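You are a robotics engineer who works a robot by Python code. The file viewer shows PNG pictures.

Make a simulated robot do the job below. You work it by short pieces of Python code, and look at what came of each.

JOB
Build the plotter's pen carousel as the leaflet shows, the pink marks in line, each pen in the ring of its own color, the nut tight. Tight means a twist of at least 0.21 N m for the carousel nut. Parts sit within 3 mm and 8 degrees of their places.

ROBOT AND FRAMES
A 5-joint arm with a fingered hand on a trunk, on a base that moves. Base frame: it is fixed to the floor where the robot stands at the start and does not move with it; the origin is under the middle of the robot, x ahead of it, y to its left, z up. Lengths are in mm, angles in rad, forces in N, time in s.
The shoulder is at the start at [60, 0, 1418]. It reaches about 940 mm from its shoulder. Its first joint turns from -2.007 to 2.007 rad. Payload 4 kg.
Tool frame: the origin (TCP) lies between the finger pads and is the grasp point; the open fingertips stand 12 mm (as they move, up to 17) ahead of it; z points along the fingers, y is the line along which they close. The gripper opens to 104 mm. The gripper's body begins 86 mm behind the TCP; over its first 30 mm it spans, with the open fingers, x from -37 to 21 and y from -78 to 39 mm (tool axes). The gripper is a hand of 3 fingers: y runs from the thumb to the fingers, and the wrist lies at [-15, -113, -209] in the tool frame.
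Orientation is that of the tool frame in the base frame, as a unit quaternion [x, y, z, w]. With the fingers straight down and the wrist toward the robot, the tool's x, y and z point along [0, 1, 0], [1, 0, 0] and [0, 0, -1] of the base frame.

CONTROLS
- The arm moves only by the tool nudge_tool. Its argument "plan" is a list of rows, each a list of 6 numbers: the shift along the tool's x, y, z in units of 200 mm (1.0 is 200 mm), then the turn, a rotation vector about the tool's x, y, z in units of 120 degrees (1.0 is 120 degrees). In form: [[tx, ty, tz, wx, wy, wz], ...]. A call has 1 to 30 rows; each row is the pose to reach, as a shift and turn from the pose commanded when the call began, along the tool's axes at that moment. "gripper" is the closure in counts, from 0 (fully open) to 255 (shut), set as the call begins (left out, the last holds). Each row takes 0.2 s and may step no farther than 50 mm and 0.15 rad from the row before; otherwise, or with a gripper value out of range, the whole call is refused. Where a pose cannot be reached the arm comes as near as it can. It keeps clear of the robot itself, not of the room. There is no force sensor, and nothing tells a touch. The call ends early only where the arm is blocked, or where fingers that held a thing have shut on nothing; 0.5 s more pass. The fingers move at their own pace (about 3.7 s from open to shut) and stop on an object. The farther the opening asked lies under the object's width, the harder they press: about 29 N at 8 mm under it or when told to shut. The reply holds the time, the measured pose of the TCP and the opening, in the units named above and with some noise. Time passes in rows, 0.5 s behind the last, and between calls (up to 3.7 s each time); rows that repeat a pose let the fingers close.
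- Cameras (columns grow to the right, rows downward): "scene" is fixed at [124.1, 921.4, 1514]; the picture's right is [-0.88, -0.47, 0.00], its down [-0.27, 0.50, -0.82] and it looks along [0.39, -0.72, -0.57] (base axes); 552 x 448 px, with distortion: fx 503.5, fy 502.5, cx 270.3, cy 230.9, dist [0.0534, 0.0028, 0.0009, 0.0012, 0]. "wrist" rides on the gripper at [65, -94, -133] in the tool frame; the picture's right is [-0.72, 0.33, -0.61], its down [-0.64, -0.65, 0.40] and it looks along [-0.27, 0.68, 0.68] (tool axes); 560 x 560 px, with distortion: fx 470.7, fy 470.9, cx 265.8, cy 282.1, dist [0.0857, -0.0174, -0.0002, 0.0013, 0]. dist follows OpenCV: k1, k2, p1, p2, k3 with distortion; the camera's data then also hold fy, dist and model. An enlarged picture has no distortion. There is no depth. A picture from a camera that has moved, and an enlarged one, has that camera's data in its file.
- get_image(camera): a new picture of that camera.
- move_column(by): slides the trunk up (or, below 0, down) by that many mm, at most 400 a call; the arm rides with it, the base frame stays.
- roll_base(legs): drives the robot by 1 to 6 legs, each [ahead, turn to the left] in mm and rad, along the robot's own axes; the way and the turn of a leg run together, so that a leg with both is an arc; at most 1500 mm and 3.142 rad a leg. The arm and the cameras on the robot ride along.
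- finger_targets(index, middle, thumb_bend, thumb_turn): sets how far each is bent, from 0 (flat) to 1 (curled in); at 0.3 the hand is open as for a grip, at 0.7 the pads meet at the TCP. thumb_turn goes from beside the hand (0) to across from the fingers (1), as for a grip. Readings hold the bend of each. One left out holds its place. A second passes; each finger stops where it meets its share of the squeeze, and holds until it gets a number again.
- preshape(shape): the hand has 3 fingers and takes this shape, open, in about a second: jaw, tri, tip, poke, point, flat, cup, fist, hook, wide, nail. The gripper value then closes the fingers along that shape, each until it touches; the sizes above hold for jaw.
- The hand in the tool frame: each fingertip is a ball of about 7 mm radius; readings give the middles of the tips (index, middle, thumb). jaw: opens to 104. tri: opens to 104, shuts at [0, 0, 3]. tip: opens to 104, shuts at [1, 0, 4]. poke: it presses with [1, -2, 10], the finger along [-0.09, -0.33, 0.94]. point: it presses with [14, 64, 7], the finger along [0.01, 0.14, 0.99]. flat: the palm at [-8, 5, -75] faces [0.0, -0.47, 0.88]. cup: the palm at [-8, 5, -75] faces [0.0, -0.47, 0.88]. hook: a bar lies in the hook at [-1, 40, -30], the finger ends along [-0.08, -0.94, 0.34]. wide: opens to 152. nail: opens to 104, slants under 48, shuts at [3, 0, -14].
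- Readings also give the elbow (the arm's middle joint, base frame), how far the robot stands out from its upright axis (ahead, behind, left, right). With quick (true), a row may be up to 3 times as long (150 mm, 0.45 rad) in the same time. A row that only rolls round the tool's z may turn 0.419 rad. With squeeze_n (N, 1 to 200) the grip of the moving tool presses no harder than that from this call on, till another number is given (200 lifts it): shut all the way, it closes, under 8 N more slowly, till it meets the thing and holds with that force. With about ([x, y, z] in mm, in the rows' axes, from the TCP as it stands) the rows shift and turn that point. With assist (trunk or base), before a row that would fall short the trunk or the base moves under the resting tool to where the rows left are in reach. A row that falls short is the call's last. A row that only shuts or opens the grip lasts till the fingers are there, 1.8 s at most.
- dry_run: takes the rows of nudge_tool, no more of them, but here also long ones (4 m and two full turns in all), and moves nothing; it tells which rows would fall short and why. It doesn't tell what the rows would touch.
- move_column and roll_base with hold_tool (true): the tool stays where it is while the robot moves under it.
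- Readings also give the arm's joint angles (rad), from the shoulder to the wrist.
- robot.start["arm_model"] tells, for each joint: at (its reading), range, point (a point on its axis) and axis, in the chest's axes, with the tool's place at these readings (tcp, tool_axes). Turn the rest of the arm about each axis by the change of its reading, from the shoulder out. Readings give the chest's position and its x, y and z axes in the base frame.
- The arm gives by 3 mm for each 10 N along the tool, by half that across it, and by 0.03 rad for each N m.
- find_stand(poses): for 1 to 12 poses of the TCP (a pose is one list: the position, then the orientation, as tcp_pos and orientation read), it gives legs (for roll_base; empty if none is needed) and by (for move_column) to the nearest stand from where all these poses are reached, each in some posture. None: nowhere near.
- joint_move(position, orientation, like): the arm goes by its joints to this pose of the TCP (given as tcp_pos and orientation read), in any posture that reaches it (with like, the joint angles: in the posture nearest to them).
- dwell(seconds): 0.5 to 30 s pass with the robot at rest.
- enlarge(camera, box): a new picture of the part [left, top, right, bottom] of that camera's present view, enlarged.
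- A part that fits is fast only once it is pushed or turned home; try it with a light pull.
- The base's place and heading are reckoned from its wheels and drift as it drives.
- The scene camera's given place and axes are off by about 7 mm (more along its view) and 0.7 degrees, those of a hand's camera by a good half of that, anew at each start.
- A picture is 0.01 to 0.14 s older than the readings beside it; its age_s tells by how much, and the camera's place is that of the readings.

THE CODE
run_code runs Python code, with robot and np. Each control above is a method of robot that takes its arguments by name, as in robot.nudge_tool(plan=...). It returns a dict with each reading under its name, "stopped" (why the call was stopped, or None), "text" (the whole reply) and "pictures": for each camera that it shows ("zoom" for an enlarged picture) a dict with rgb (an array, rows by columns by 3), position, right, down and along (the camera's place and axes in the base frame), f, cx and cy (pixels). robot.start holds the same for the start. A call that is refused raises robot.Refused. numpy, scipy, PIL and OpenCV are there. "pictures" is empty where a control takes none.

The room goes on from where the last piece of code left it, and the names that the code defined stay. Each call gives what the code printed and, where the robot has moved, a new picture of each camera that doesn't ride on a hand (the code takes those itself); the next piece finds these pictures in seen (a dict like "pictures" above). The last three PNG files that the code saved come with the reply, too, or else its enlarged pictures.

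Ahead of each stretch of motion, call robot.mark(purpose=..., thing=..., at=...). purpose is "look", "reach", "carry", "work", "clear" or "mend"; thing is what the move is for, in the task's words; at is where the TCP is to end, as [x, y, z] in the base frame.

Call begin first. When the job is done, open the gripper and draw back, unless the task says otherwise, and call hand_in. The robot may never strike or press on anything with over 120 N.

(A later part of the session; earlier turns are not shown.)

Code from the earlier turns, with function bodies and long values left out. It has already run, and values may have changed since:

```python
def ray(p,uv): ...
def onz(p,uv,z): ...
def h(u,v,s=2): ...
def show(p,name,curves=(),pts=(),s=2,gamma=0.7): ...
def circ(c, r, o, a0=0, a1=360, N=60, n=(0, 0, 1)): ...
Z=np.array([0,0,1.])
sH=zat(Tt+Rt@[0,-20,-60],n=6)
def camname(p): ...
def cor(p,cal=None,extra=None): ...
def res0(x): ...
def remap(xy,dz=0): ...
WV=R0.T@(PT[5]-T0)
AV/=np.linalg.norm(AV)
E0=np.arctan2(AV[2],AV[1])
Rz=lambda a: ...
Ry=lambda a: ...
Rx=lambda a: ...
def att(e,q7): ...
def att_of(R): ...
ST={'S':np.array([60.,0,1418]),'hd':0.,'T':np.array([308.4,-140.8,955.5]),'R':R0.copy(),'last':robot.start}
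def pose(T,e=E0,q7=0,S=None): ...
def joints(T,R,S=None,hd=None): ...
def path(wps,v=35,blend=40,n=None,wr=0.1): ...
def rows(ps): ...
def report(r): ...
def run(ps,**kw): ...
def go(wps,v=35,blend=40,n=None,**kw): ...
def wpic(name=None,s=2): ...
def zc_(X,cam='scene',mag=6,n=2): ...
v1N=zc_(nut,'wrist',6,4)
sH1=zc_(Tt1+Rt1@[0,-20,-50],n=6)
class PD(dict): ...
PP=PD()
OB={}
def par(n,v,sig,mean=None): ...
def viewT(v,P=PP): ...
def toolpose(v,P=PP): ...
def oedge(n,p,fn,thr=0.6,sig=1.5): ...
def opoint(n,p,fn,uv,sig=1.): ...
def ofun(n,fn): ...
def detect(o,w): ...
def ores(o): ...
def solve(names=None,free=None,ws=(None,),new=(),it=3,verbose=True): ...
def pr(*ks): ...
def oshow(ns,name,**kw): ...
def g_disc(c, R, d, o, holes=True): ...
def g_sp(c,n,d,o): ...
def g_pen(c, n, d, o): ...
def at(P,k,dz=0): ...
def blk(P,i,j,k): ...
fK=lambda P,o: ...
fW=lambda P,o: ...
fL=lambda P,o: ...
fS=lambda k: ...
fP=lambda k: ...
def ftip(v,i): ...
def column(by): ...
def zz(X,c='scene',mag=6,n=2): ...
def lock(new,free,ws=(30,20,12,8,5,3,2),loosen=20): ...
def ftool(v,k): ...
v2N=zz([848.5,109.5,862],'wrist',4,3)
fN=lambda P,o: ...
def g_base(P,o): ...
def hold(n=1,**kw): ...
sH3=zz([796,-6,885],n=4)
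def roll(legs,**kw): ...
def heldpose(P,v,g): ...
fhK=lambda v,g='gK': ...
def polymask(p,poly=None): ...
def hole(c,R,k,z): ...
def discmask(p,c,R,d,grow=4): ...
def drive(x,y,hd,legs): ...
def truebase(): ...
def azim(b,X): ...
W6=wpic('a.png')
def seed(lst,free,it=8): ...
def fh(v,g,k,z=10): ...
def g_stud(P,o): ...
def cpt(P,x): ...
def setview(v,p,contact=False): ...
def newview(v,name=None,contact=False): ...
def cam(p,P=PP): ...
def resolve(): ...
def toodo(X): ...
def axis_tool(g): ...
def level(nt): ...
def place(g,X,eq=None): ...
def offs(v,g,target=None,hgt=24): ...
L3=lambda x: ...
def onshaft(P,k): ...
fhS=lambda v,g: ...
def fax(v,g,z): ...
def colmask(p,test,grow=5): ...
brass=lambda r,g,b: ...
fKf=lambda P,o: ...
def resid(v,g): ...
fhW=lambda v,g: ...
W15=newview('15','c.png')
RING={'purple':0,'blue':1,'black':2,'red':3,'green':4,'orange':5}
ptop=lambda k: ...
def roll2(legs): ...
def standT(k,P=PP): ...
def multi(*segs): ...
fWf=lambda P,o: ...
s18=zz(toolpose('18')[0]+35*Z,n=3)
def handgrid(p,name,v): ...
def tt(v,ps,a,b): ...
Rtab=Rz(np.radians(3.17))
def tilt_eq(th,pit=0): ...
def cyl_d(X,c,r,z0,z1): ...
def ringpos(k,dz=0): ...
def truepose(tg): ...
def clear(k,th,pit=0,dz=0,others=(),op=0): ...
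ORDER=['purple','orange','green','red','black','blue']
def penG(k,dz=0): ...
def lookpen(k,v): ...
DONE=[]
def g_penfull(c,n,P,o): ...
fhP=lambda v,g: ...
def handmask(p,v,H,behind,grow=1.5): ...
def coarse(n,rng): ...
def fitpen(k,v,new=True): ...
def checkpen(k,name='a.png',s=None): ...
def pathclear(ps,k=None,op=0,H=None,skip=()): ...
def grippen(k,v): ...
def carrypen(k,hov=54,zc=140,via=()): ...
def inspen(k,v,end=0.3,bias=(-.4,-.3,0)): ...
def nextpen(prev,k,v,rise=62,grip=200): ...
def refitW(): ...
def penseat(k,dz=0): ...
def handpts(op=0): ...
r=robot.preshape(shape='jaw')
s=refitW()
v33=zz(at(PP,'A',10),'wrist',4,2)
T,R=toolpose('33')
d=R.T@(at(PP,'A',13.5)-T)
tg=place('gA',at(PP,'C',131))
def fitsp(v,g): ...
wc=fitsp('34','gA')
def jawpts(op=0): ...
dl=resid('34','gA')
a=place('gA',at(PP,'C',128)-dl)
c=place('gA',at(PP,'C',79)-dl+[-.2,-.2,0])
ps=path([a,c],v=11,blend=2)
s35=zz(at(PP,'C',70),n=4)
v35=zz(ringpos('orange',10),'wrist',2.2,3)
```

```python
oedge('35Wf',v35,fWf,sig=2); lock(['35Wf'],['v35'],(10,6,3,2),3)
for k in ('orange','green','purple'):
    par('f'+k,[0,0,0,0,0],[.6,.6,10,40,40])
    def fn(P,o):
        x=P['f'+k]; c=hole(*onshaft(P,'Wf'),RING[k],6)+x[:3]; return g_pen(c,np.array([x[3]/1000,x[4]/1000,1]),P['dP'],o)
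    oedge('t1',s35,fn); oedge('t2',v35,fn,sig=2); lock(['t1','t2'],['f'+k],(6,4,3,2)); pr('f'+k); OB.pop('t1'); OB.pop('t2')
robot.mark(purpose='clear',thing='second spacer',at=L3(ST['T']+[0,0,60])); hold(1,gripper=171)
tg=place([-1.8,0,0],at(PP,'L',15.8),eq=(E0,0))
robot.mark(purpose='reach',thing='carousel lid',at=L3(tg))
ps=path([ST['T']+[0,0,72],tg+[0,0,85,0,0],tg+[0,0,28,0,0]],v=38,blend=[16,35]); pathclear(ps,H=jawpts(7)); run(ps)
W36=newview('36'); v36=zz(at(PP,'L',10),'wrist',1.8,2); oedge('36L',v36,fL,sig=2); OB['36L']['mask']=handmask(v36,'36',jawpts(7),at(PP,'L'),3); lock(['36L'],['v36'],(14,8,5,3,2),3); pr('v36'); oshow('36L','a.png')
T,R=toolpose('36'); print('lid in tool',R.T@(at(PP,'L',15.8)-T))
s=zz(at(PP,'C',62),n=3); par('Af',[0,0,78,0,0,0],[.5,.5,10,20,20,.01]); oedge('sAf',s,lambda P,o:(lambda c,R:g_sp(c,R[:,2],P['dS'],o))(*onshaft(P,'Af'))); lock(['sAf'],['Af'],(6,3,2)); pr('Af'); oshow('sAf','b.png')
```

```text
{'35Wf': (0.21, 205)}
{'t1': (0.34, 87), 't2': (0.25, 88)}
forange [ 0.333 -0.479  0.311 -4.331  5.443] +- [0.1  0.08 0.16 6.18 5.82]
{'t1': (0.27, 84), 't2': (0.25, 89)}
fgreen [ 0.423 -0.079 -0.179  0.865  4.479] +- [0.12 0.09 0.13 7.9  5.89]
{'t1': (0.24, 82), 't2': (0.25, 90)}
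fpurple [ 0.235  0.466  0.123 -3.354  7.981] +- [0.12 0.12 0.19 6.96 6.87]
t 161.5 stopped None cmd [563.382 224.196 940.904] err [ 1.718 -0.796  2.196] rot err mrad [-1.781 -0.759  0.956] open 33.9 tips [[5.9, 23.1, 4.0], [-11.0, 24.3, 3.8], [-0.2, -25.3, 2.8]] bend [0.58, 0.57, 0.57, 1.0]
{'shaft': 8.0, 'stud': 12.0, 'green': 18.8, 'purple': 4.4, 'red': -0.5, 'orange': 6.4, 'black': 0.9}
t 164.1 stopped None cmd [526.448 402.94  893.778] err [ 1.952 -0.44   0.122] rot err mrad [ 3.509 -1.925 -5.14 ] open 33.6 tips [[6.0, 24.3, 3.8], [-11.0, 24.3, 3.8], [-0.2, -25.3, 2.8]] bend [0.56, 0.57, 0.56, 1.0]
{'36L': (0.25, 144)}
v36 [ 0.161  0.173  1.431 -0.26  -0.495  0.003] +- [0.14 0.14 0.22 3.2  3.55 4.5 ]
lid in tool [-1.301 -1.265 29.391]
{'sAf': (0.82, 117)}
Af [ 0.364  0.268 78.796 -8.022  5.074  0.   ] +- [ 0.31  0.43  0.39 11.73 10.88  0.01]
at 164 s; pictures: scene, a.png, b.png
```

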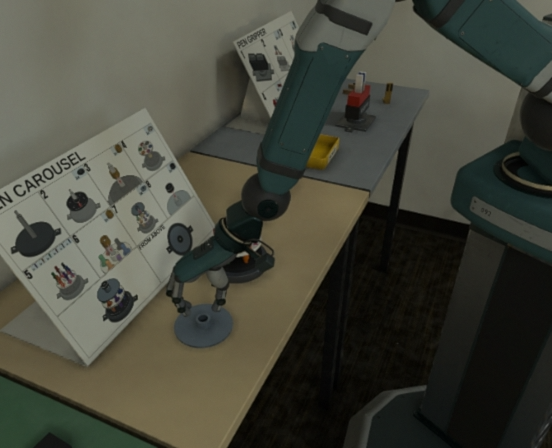

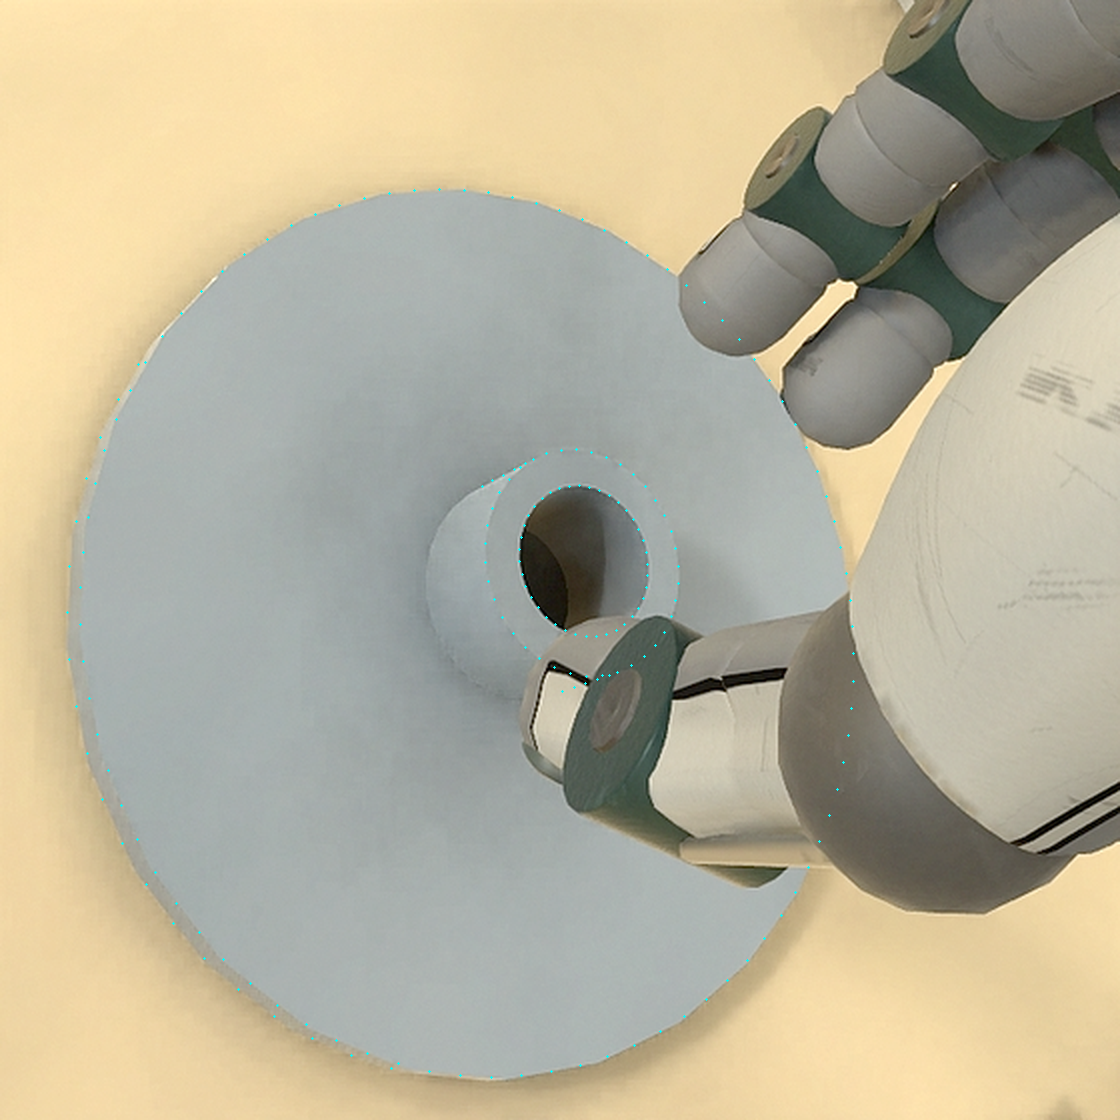

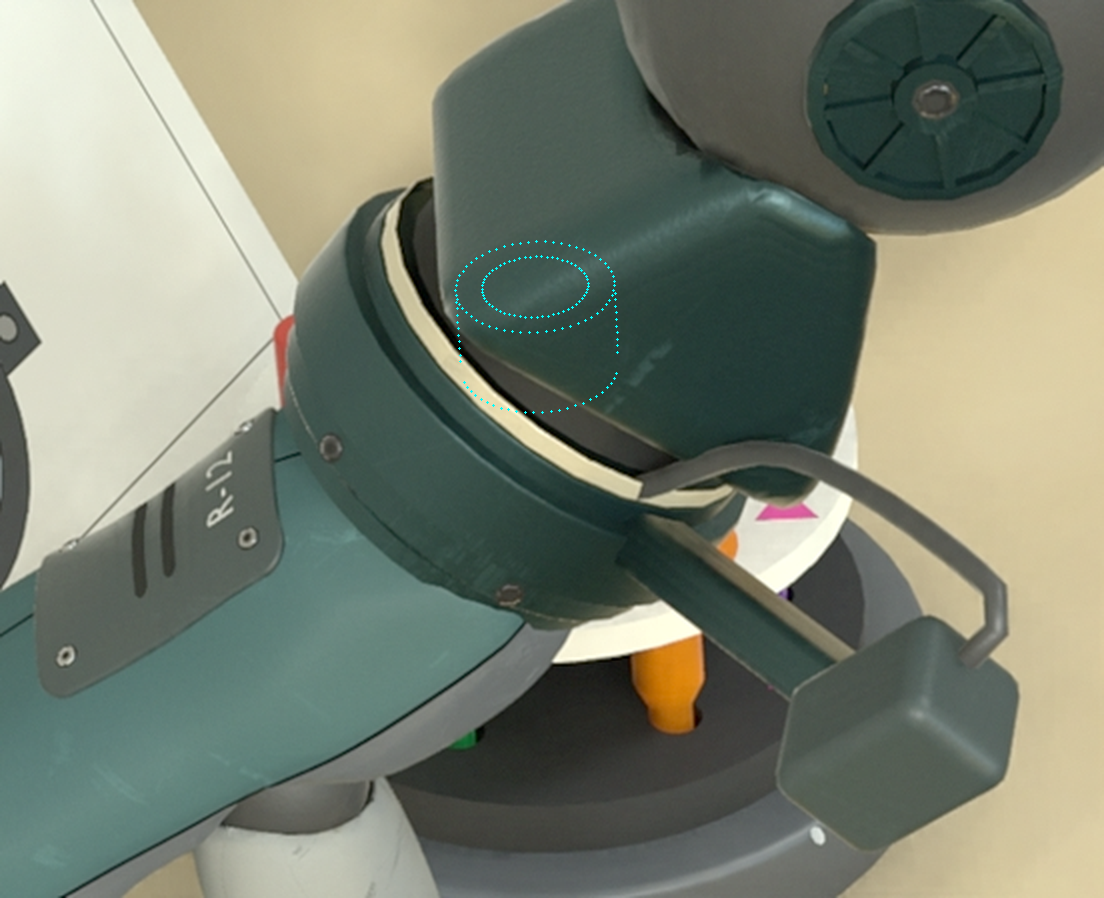

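```python
OB.pop('sAf')
d=R.T@(at(PP,'L',15.4)-T); tg=ST['T']+ST['R']@(d+[1.8,.6,0])
go([tg],v=16,gripper=160); hold(1,gripper=255,squeeze_n=16)
par('gL',[-2,-1,15.8,0,0,0],[3,3,2,50,50,.01])
tg=place('gL',at(PP,'C',131))
robot.mark(purpose='carry',thing='carousel lid',at=L3(tg-[0,0,37,0,0]))
ps=path([ST['T']+[0,0,140],tg+[0,0,24,0,0],tg],v=40,blend=[70,22]); print(np.array([p[0] for p in ps])); run(ps)
v='37'; newview(v,'c.png'); c,R=heldpose(PP,v,'gL'); s=zz(at(PP,'C',100),n=4); w=zz(c+8*Z,'wrist',1.7,3); wc=zz(at(PP,'C',30),'wrist',2,2)
fhL=lambda v,g:(lambda P,o:g_disc(*heldpose(P,v,g),P['dL'],o,False))
oedge('37',w,fhL(v,'gL'),.4,2); OB['37']['mask']=polymask(w); lock(['37'],['gL'],(14,8,5,3,2)); oedge('s37',s,fhL(v,'gL'),.4); OB['s37']['mask']=handmask(s,v,jawpts(),c-30*Z,1); lock(['s37'],['v37'],(10,6,3,2),2)
OB.pop('sWf'); oedge('sWf',s,fWf); OB['sWf']['mask']=discmask(s,*heldpose(PP,v,'gL'),PP['dL']); lock(['sWf','seatW'],['Wf'],(6,4,3,2)); pr('Wf')
oedge('37Wf',wc,fWf,sig=2); OB['37Wf']['mask']=discmask(wc,*heldpose(PP,v,'gL'),PP['dL']); oedge('37Kf',wc,fKf,.4,sig=2); OB['37Kf']['mask']=OB['37Wf']['mask']&discmask(wc,*onshaft(PP,'Wf'),PP['dW'])
lock(['37','s37','37Wf','37Kf'],['gL','v37'],(6,4,3,2),2); pr('gL','v37'); offs(v,'gL',hgt=18); oshow(['s37','sWf'],'a.png'); oshow(['37Wf','37Kf'],'b.png')
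```

```text
t 165.4 stopped None cmd [525.619 403.003 863.986] err [ 2.581 -1.203  1.414] rot err mrad [ 1.538 -5.461 -3.259] open 37.0 tips [[5.7, 25.7, 4.2], [-11.1, 26.7, 4.2], [0.3, -26.9, 3.1]] bend [0.55, 0.56, 0.55, 1.0]
t 167.0 stopped None cmd [525.619 403.003 863.986] err [ 2.781 -0.703  1.614] rot err mrad [ 5.047 -7.384 -3.259] open 15.0 tips [[6.4, 14.4, 5.2], [-12.0, 13.2, 3.6], [-1.3, -18.2, 3.1]] bend [0.64, 0.66, 0.62, 1.0]
[[ 525.619  403.003  874.563]
 [ 525.619  403.003  900.247]
 [ 525.673  402.75   941.036]
 [ 527.967  391.957  979.823]
 [ 534.501  361.212 1004.594]
 [ 542.827  322.038 1011.591]
 [ 551.272  282.303 1015.322]
 [ 559.718  242.563 1018.985]
 [ 563.618  224.216 1007.354]
 [ 563.618  224.216  996.778]]
t 169.3 stopped None cmd [563.618 224.216 996.778] err [ 0.282 -0.216  0.722] rot err mrad [ 2.195 -6.867 -2.875] open 14.8 tips [[6.9, 14.2, 4.9], [-12.0, 13.2, 3.6], [-1.3, -18.2, 3.1]] bend [0.64, 0.66, 0.62, 1.0]
{'37': (0.24, 129)}
{'s37': (0.03, 141)}
{'sWf': (0.26, 258), 'seatW': (0.02, 1)}
Wf [   0.507    0.442   58.08    -3.184   -2.21  -177.061] +- [0.13 0.19 0.14 2.23 2.37 0.16]
{'37': (0.25, 129), 's37': (0.03, 141), '37Wf': (0.22, 107), '37Kf': (0.5, 54)}
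gL [ -1.696  -1.468  15.95  -44.144  21.421   0.   ] +- [0.09 0.1  0.18 2.71 2.63 0.01]
v37 [ 0.31   1.013 -0.075  1.014 -3.613  1.187] +- [0.14 0.19 0.21 1.89 1.26 2.08]
bottom [  0.436   1.294 131.029] top [  0.496   2.112 149.01 ] axis [0.003 0.045 0.999] yaw -169.42075700211643
at 169 s; pictures: scene, c.png, a.png, b.png
```

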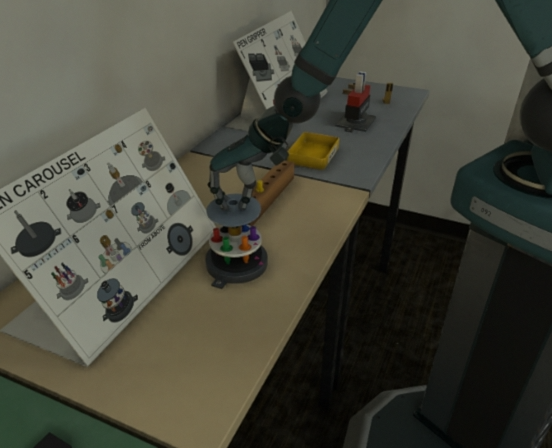

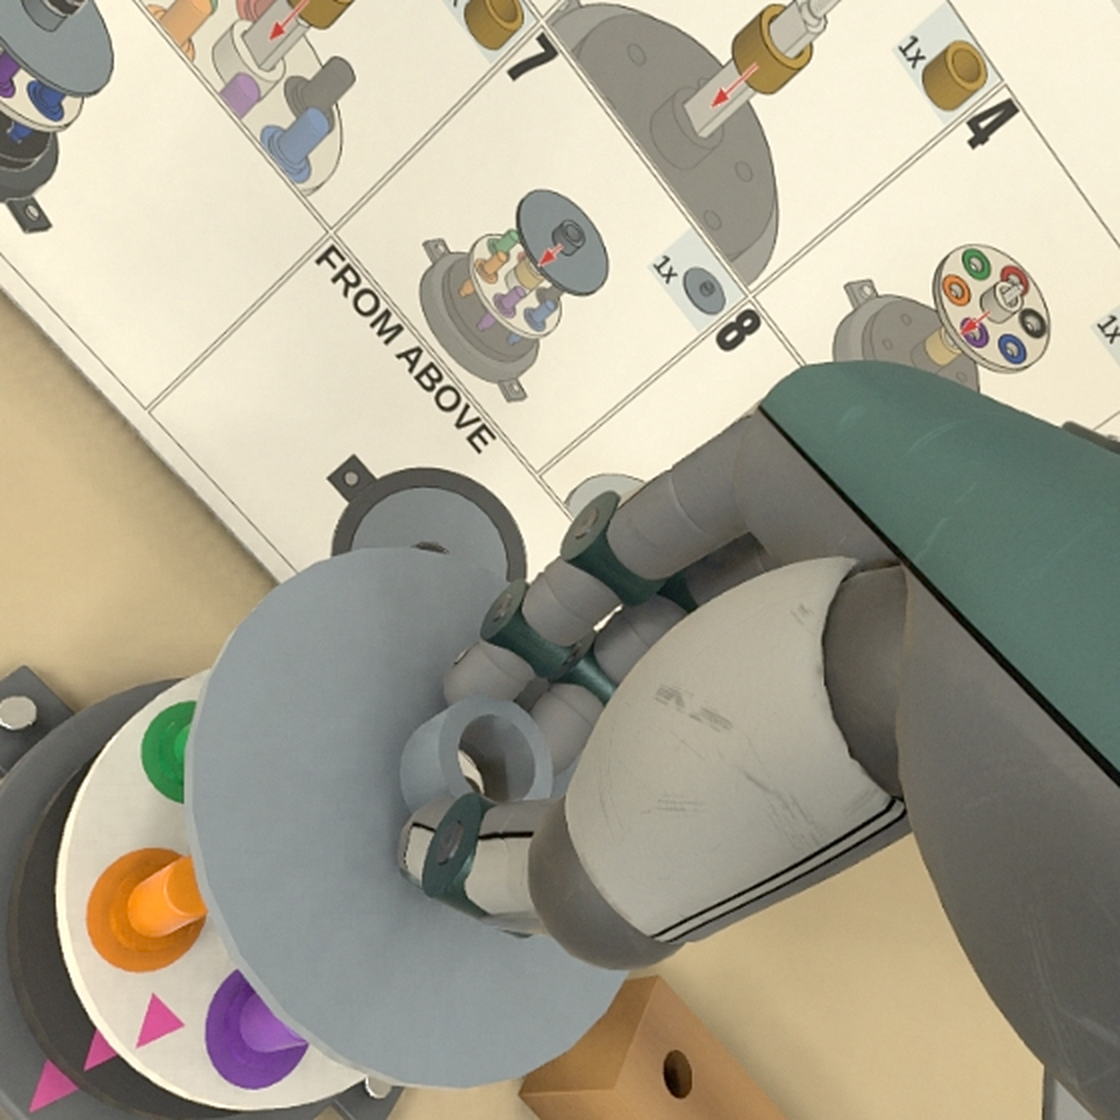

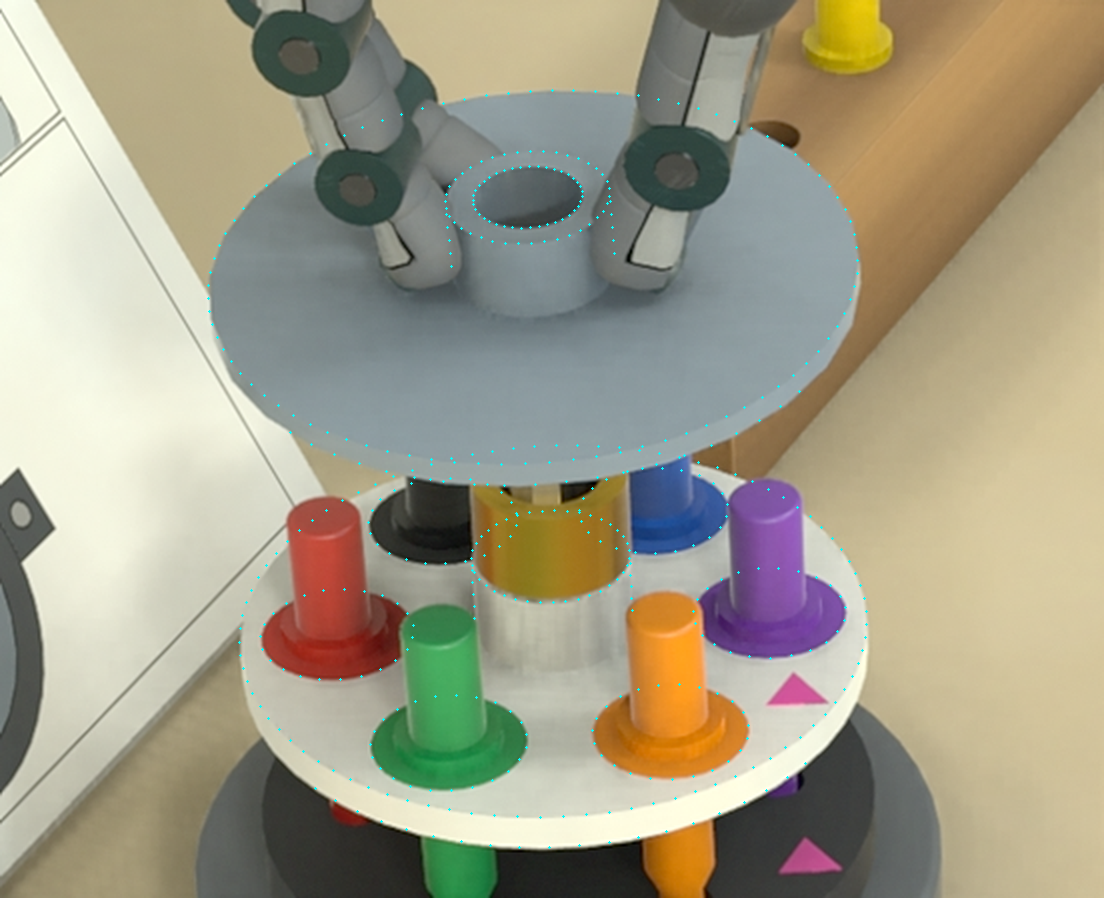

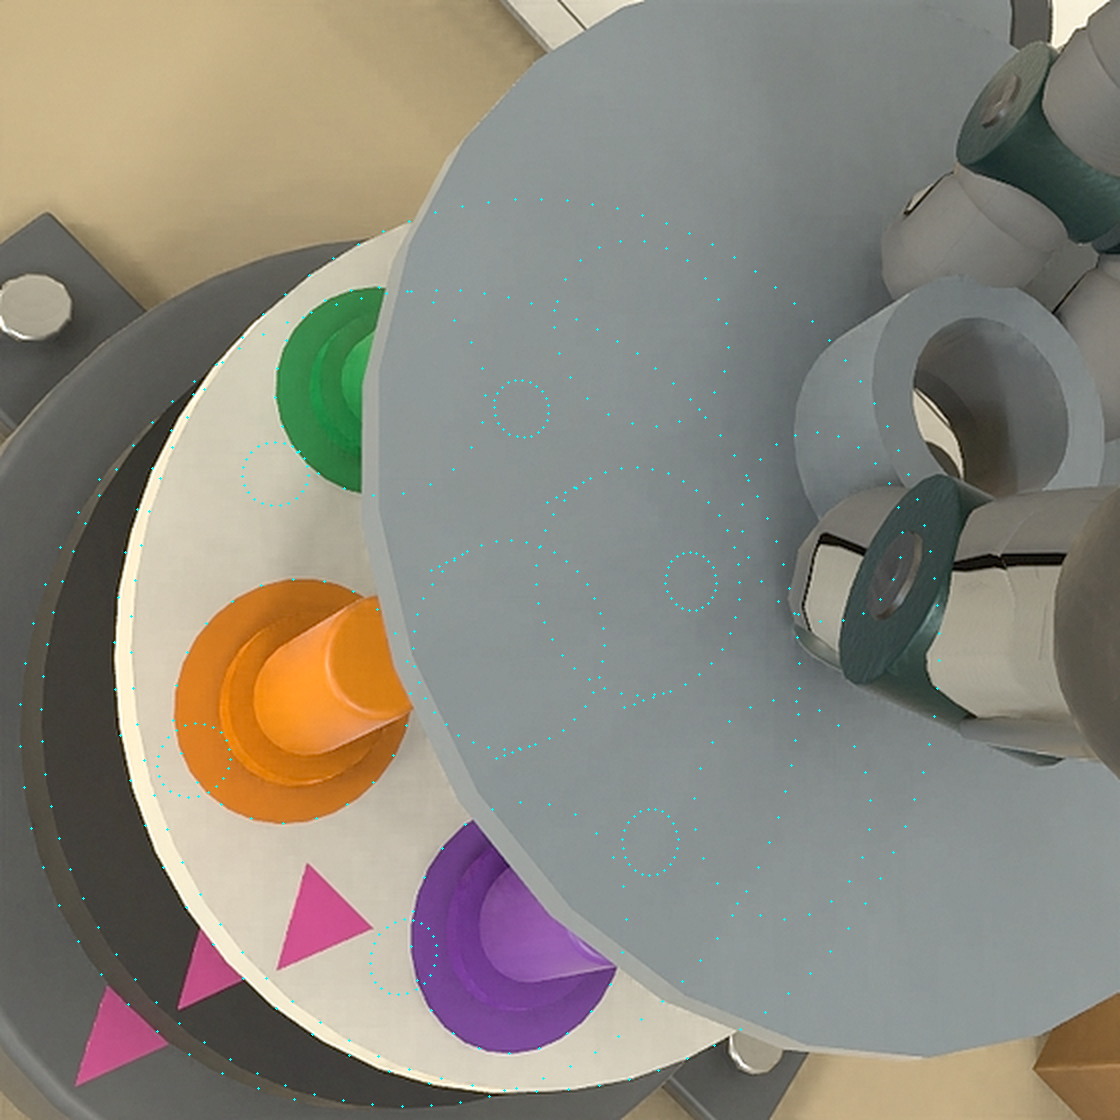

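```python
dl=resid('37','gL'); a=place('gL',at(PP,'C',128)-dl); c=place('gL',at(PP,'C',94.3)-dl)
run(multi(([a],dict(n=2)),([c],dict(v=9))))
s=zz(at(PP,'C',80),n=4); par('Lf',[0,0,94,0,0,0],[.5,.5,10,40,40,.01]); fLf=lambda P,o:g_disc(*onshaft(P,'Lf'),P['dL'],o,False); oedge('sLf',s,fLf,.4); lock(['sLf'],['Lf'],(6,4,3,2)); pr('Lf'); oshow('sLf','a.png')
# nut size from the earlier pictures
def g_nutfit(P,o):
    c=at(P,'N'); d=P['dN2']; t=c+Z*P['dN'][0]
    return [circ(t,P['dN'][1],o,N=40),circ(t-0.5*Z,d[0],o,100,260,50),circ(c+Z*d[1],d[0],o,-80,80,50)]
par('dN2',[15,4],2); oedge('1N',v1N,g_nutfit,.4,3); oedge('2N',v2N,g_nutfit,.4,3); lock(['1N','2N'],['N','dN','dN2'],(20,14,10,8,8)); pr('N','dN','dN2'); oshow('1N','b.png'); oshow('2N','c.png')
```

```text
t 171.2 stopped None cmd [563.056 222.107 960.137] err [ 1.644 -1.107  1.063] rot err mrad [-1.362 -6.35   1.214] open 14.9 tips [[5.1, 14.0, 5.3], [-12.0, 13.2, 3.6], [-0.8, -17.5, 2.5]] bend [0.64, 0.66, 0.62, 1.0]
{'sLf': (0.23, 195)}
Lf [-0.313 -0.237 95.248 -3.789 -7.607  0.   ] +- [0.26 0.4  0.32 2.2  2.42 0.01]
{'1N': (0.52, 137), '2N': (0.51, 123)}
N [852.818 109.822] +- [0.17 0.06]
dN [15.652  4.403] +- [0.18 0.05]
dN2 [15.412  3.97 ] +- [0.07 0.22]
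at 171 s; pictures: scene, a.png, b.png, c.png
```

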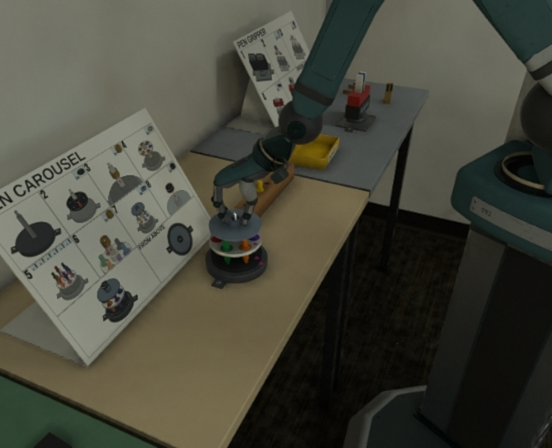

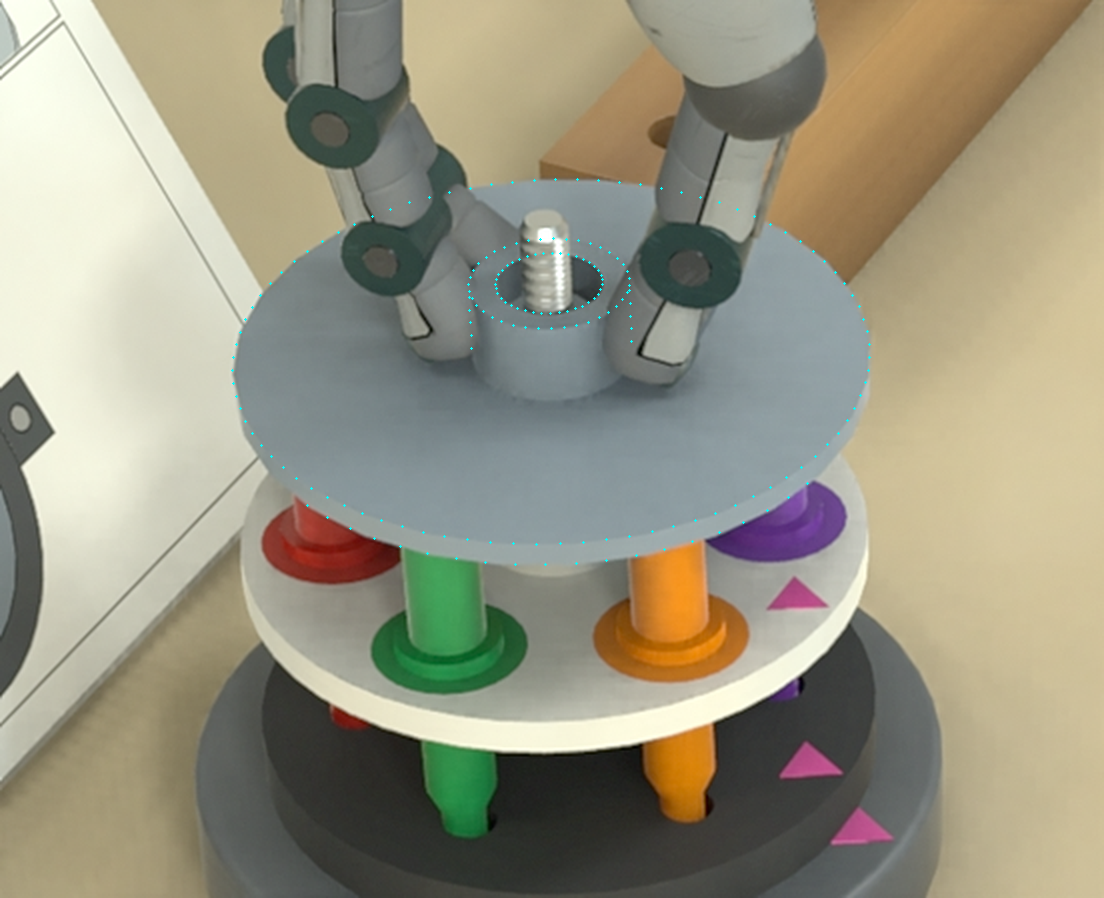

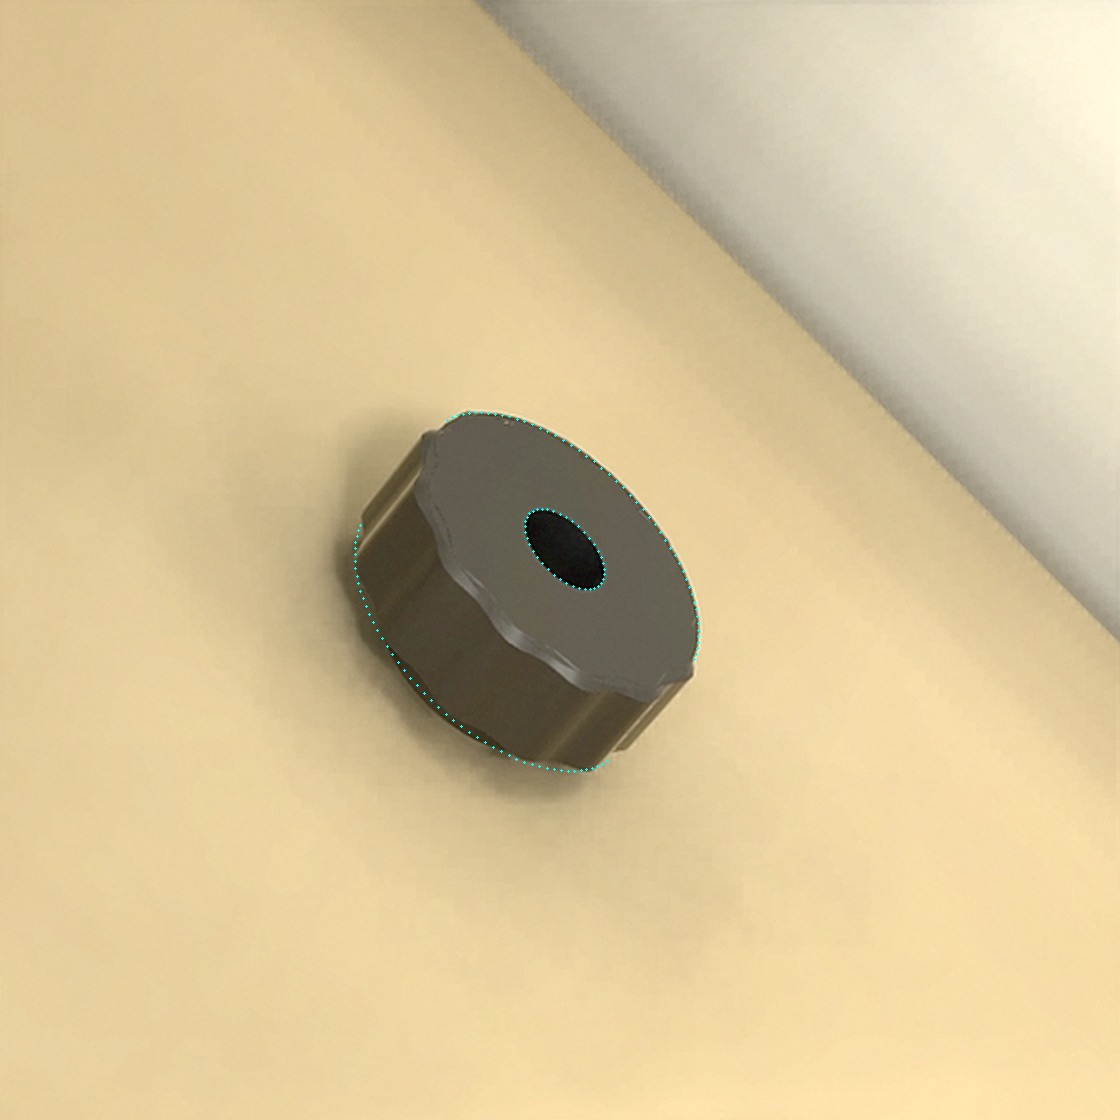

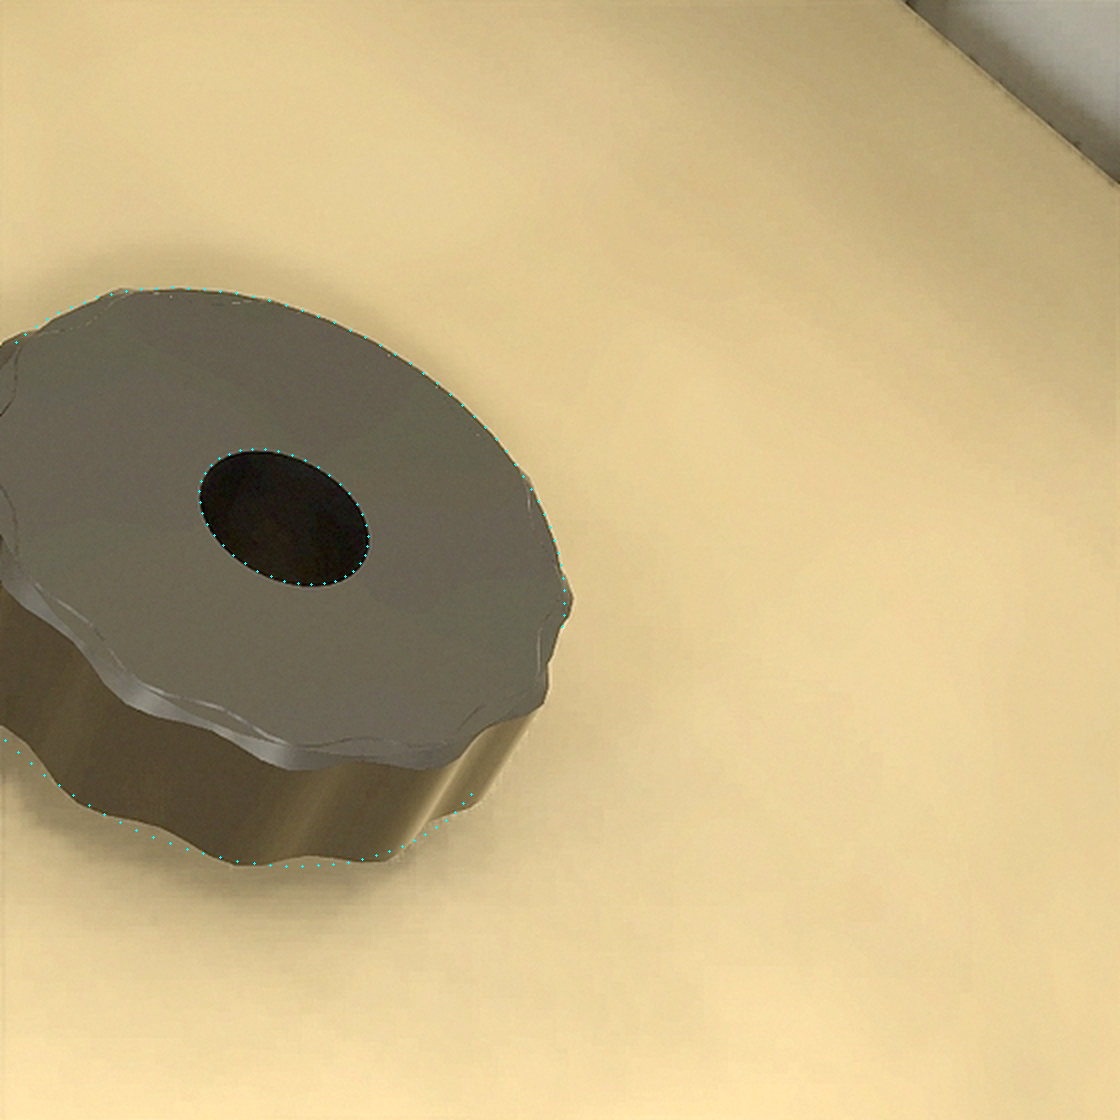

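```python
def toolray(v,p,uv):
    o,d=ray(cam(p),h(*uv)); T,R=toolpose(v); return R.T@(o-T),R.T@d
s36=zz(at(PP,'C',62),n=1)
rs=[toolray('18',s18,(975,95)),toolray('3',sH3,(750,100)),toolray('1',sH1,(970,122)),toolray('36',s36,(897,733)),toolray('0',sH,(778,512))]
A=sum(np.eye(3)-np.outer(d,d) for o,d in rs); CB=np.linalg.solve(A,sum((np.eye(3)-np.outer(d,d))@o for o,d in rs)); print(CB,[np.linalg.norm(np.cross(CB-o,d)) for o,d in rs], 'radius',62/s36['f']*np.linalg.norm(rs[3][0]-CB))
q=cam(W6); print('cabinet foot',onz(q,h(905,905),0),'top',[onz(q,h(810,1018),z) for z in (400,600,800)])
q=cam(W15); print(onz(q,h(830,1115),0))
LA=np.array([665.7,160.3,850]); LB=np.array([813,168.4,1112]); nY=Rtab[:,1]
def leafd(X):
    u=(LB-LA); Ln=np.linalg.norm(u); u=u/Ln; a=np.clip((X-LA)@u,0,Ln); b=np.clip((X-LA)@nY,0,425); return np.linalg.norm(X-LA-np.outer(a,u)-np.outer(b,nY),axis=1)
BODY=np.r_[jawpts(14),[np.r_[CB,20],np.r_[CB+[0,-15,-22],12]],[np.r_[WV+AV*t,r] for t,r in [(0,52),(40,48),(80,42),(120,36),(160,32)]]]
def nutclear(b,th=0):
    S=np.array([b[0]+59.2*np.cos(b[2]),b[1]+59.2*np.sin(b[2]),1221]); out=[]
    for dz in (0,30,80,150):
        T=at(PP,'N',13+dz); R=pose(T,*tilt_eq(th),S=S); out.append((leafd(T+BODY[:,:3]@R.T)-BODY[:,3]).min())
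    T=at(PP,'N',13); return np.round(out,1),np.round(joints(T,pose(T,*tilt_eq(th),S=S),S,b[2]),2)
print('here',truebase(),[nutclear(truebase(),t)[0] for t in (-40,-20,0,20,40)])
for legs in ([[-250,0],[-70,-.5],[150,-.45]],[[-300,0],[-70,-.5],[170,-.45]],[[-330,0],[-70,-.5],[180,-.45]]):
    b=drive(*truebase(),legs); print(legs,b,azim(b,PP['N'][:2]),nutclear(b),azim(b,PP['C'][:2]))
```

```text
[  68.804 -104.795 -147.475] [np.float64(0.6810802805808057), np.float64(1.097260157843214), np.float64(0.3488001526205166), np.float64(0.2917005334351443), np.float64(0.6598893976522724)] radius 15.166201356356883
cabinet foot [ -186.481 -1349.797     0.   ] top [array([ -18.357, -423.514,  400.   ]), array([  80.395, -177.612,  600.   ]), array([179.147,  68.289, 800.   ])]
[  341.139 -1490.187     0.   ]
here (np.float64(58.30302005314492), np.float64(49.133493040028824), np.float64(1.1993459720576984)) [array([-0.5, 11.3, 34.2, 47. ]), array([-19. ,  -6.3,  18.3,  49.7]), array([-14.5,   0.2,  24.7,  38.6]), array([ 4.8, 10.5, 13.7, 19.9]), array([-3.1, -2.4,  3.6,  9.4])]
[[-250, 0], [-70, -0.5], [150, -0.45]] [  59.545 -172.202    0.249] (np.float64(18.87450602887375), np.float64(782.9848875694022)) (array([12.1, 23.7, 45.9, 51.5]), array([-0.08,  1.49,  0.  ,  0.59,  0.  ,  0.42,  0.  ])) (np.float64(40.032050789262826), np.float64(597.9089936404959))
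[[-300, 0], [-70, -0.5], [170, -0.45]] [  59.039 -209.733    0.249] (np.float64(21.418084432200068), np.float64(797.0523788020654)) (array([17. , 27.8, 49.2, 53.1]), array([-0.12,   nan,  0.  ,   nan,  0.  ,   nan,  0.  ])) (np.float64(42.645201308959706), np.float64(623.7618025902404))
[[-330, 0], [-70, -0.5], [180, -0.45]] [  56.971 -233.158    0.249] (np.float64(22.911417145606986), np.float64(808.1942541091179)) (array([19.9, 30.3, 51.1, 54. ]), array([-0.15,   nan,  0.  ,   nan,  0.  ,   nan,  0.  ])) (np.float64(44.05967688630045), np.float64(641.7127089256865))
at 171 s; pictures: 585_zoom.png
```

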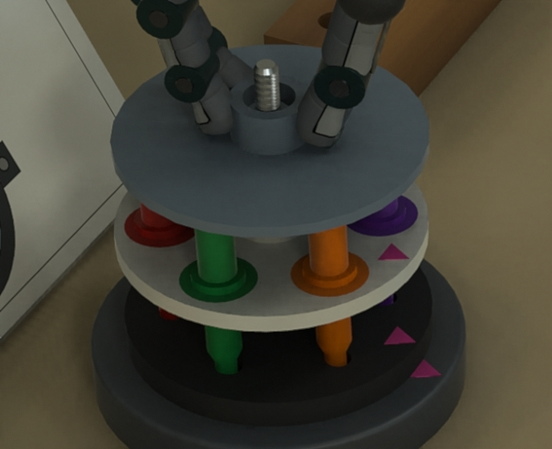

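```python
legs=[[-305,0],[-70,-.5],[200,-.45]]; b=drive(*truebase(),legs); print(b,azim(b,PP['N'][:2]),nutclear(b),nutclear(b,4))
robot.mark(purpose='clear',thing='carousel lid',at=[510,215,1030]); hold(1,gripper=140)
go([ST['T']+[0,0,55],[510,215,1030,E0,0]],v=36,blend=25)
s=zz(at(PP,'C',80),n=4); oedge('sLf',s,fLf,.4); lock(['sLf'],['Lf'],(6,4,3,2)); pr('Lf'); oshow('sLf','a.png'); sLid=s
robot.mark(purpose='reach',thing='carousel nut',at=[853,110,863])
r=roll2(legs); W38=newview('38','c.png'); s38=zz(toolpose('38')[0]+30*Z,n=3); handgrid(s38,'b.png','38')
```

```text
[  83.687 -200.805    0.249] (np.float64(21.46908449693505), np.float64(770.8643653370826)) (array([17.1, 27.9, 49.2, 53.1]), array([-0.13,  1.41,  0.  ,  0.74,  0.  ,  0.34,  0.  ])) (array([21.3, 32.2, 49.9, 49.3]), array([-0.13,  1.42,  0.  ,  0.74,  0.  ,  0.34, -0.12]))
t 172.5 stopped None cmd [563.056 222.107 960.137] err [ 0.844 -0.507  1.663] rot err mrad [-1.362 -6.35   1.214] open 47.7 tips [[5.8, 30.9, 3.8], [-11.2, 30.8, 3.9], [0.4, -31.8, 3.1]] bend [0.52, 0.52, 0.52, 1.0]
t 174.1 stopped None cmd [ 510.  215. 1030.] err [1.9 1.5 1. ] rot err mrad [ 0.975 -8.428  0.638] open 47.3 tips [[5.8, 30.9, 3.8], [-11.2, 30.8, 3.9], [0.4, -31.8, 3.1]] bend [0.52, 0.52, 0.52, 1.0]
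{'sLf': (0.22, 197)}
Lf [-0.804 -0.514 93.992 -0.084  1.32  -0.   ] +- [0.26 0.4  0.33 2.01 2.3  0.01]
t 178.9 stopped None cmd [ 482.339 -472.767 1030.   ] err [ 0.761 -2.633  0.4  ] rot err mrad [-2.819 -3.472 -0.934] open 47.3 tips [[5.8, 30.9, 3.8], [-11.2, 30.8, 3.9], [0.4, -31.8, 3.1]] bend [0.52, 0.52, 0.52, 1.0]
clock: 178.9
tcp_pos: [483.1, -475.4, 1030.4]
orientation: [0.911, 0.412, 0.001, 0.002]
opening: 47.3
shape: jaw
bend: [0.52, 0.52, 0.52, 1.0]
fingertips: [[5.8, 30.9, 3.8], [-11.2, 30.8, 3.9], [0.4, -31.8, 3.1]]
joint angles: [0.951, 0.298, 0.0, 2.349, 0.0, -0.159, 0.0]
elbow: [238.1, -277.4, 1536.8]
trunk travel left (down, up): [-734.0, 256.0]
robot x, y, heading: [78.4, -200.0, 0.229]
stands out: [378.0, 286.0, 326.0, 423.0]
chest position: [76.3, -200.4, 1221.3]
chest axes: [[0.9741, 0.2262, 0.0008], [-0.2262, 0.9741, -0.0001], [-0.0008, -0.0001, 1.0]]
at 179 s; pictures: scene, a.png, c.png, b.png
```

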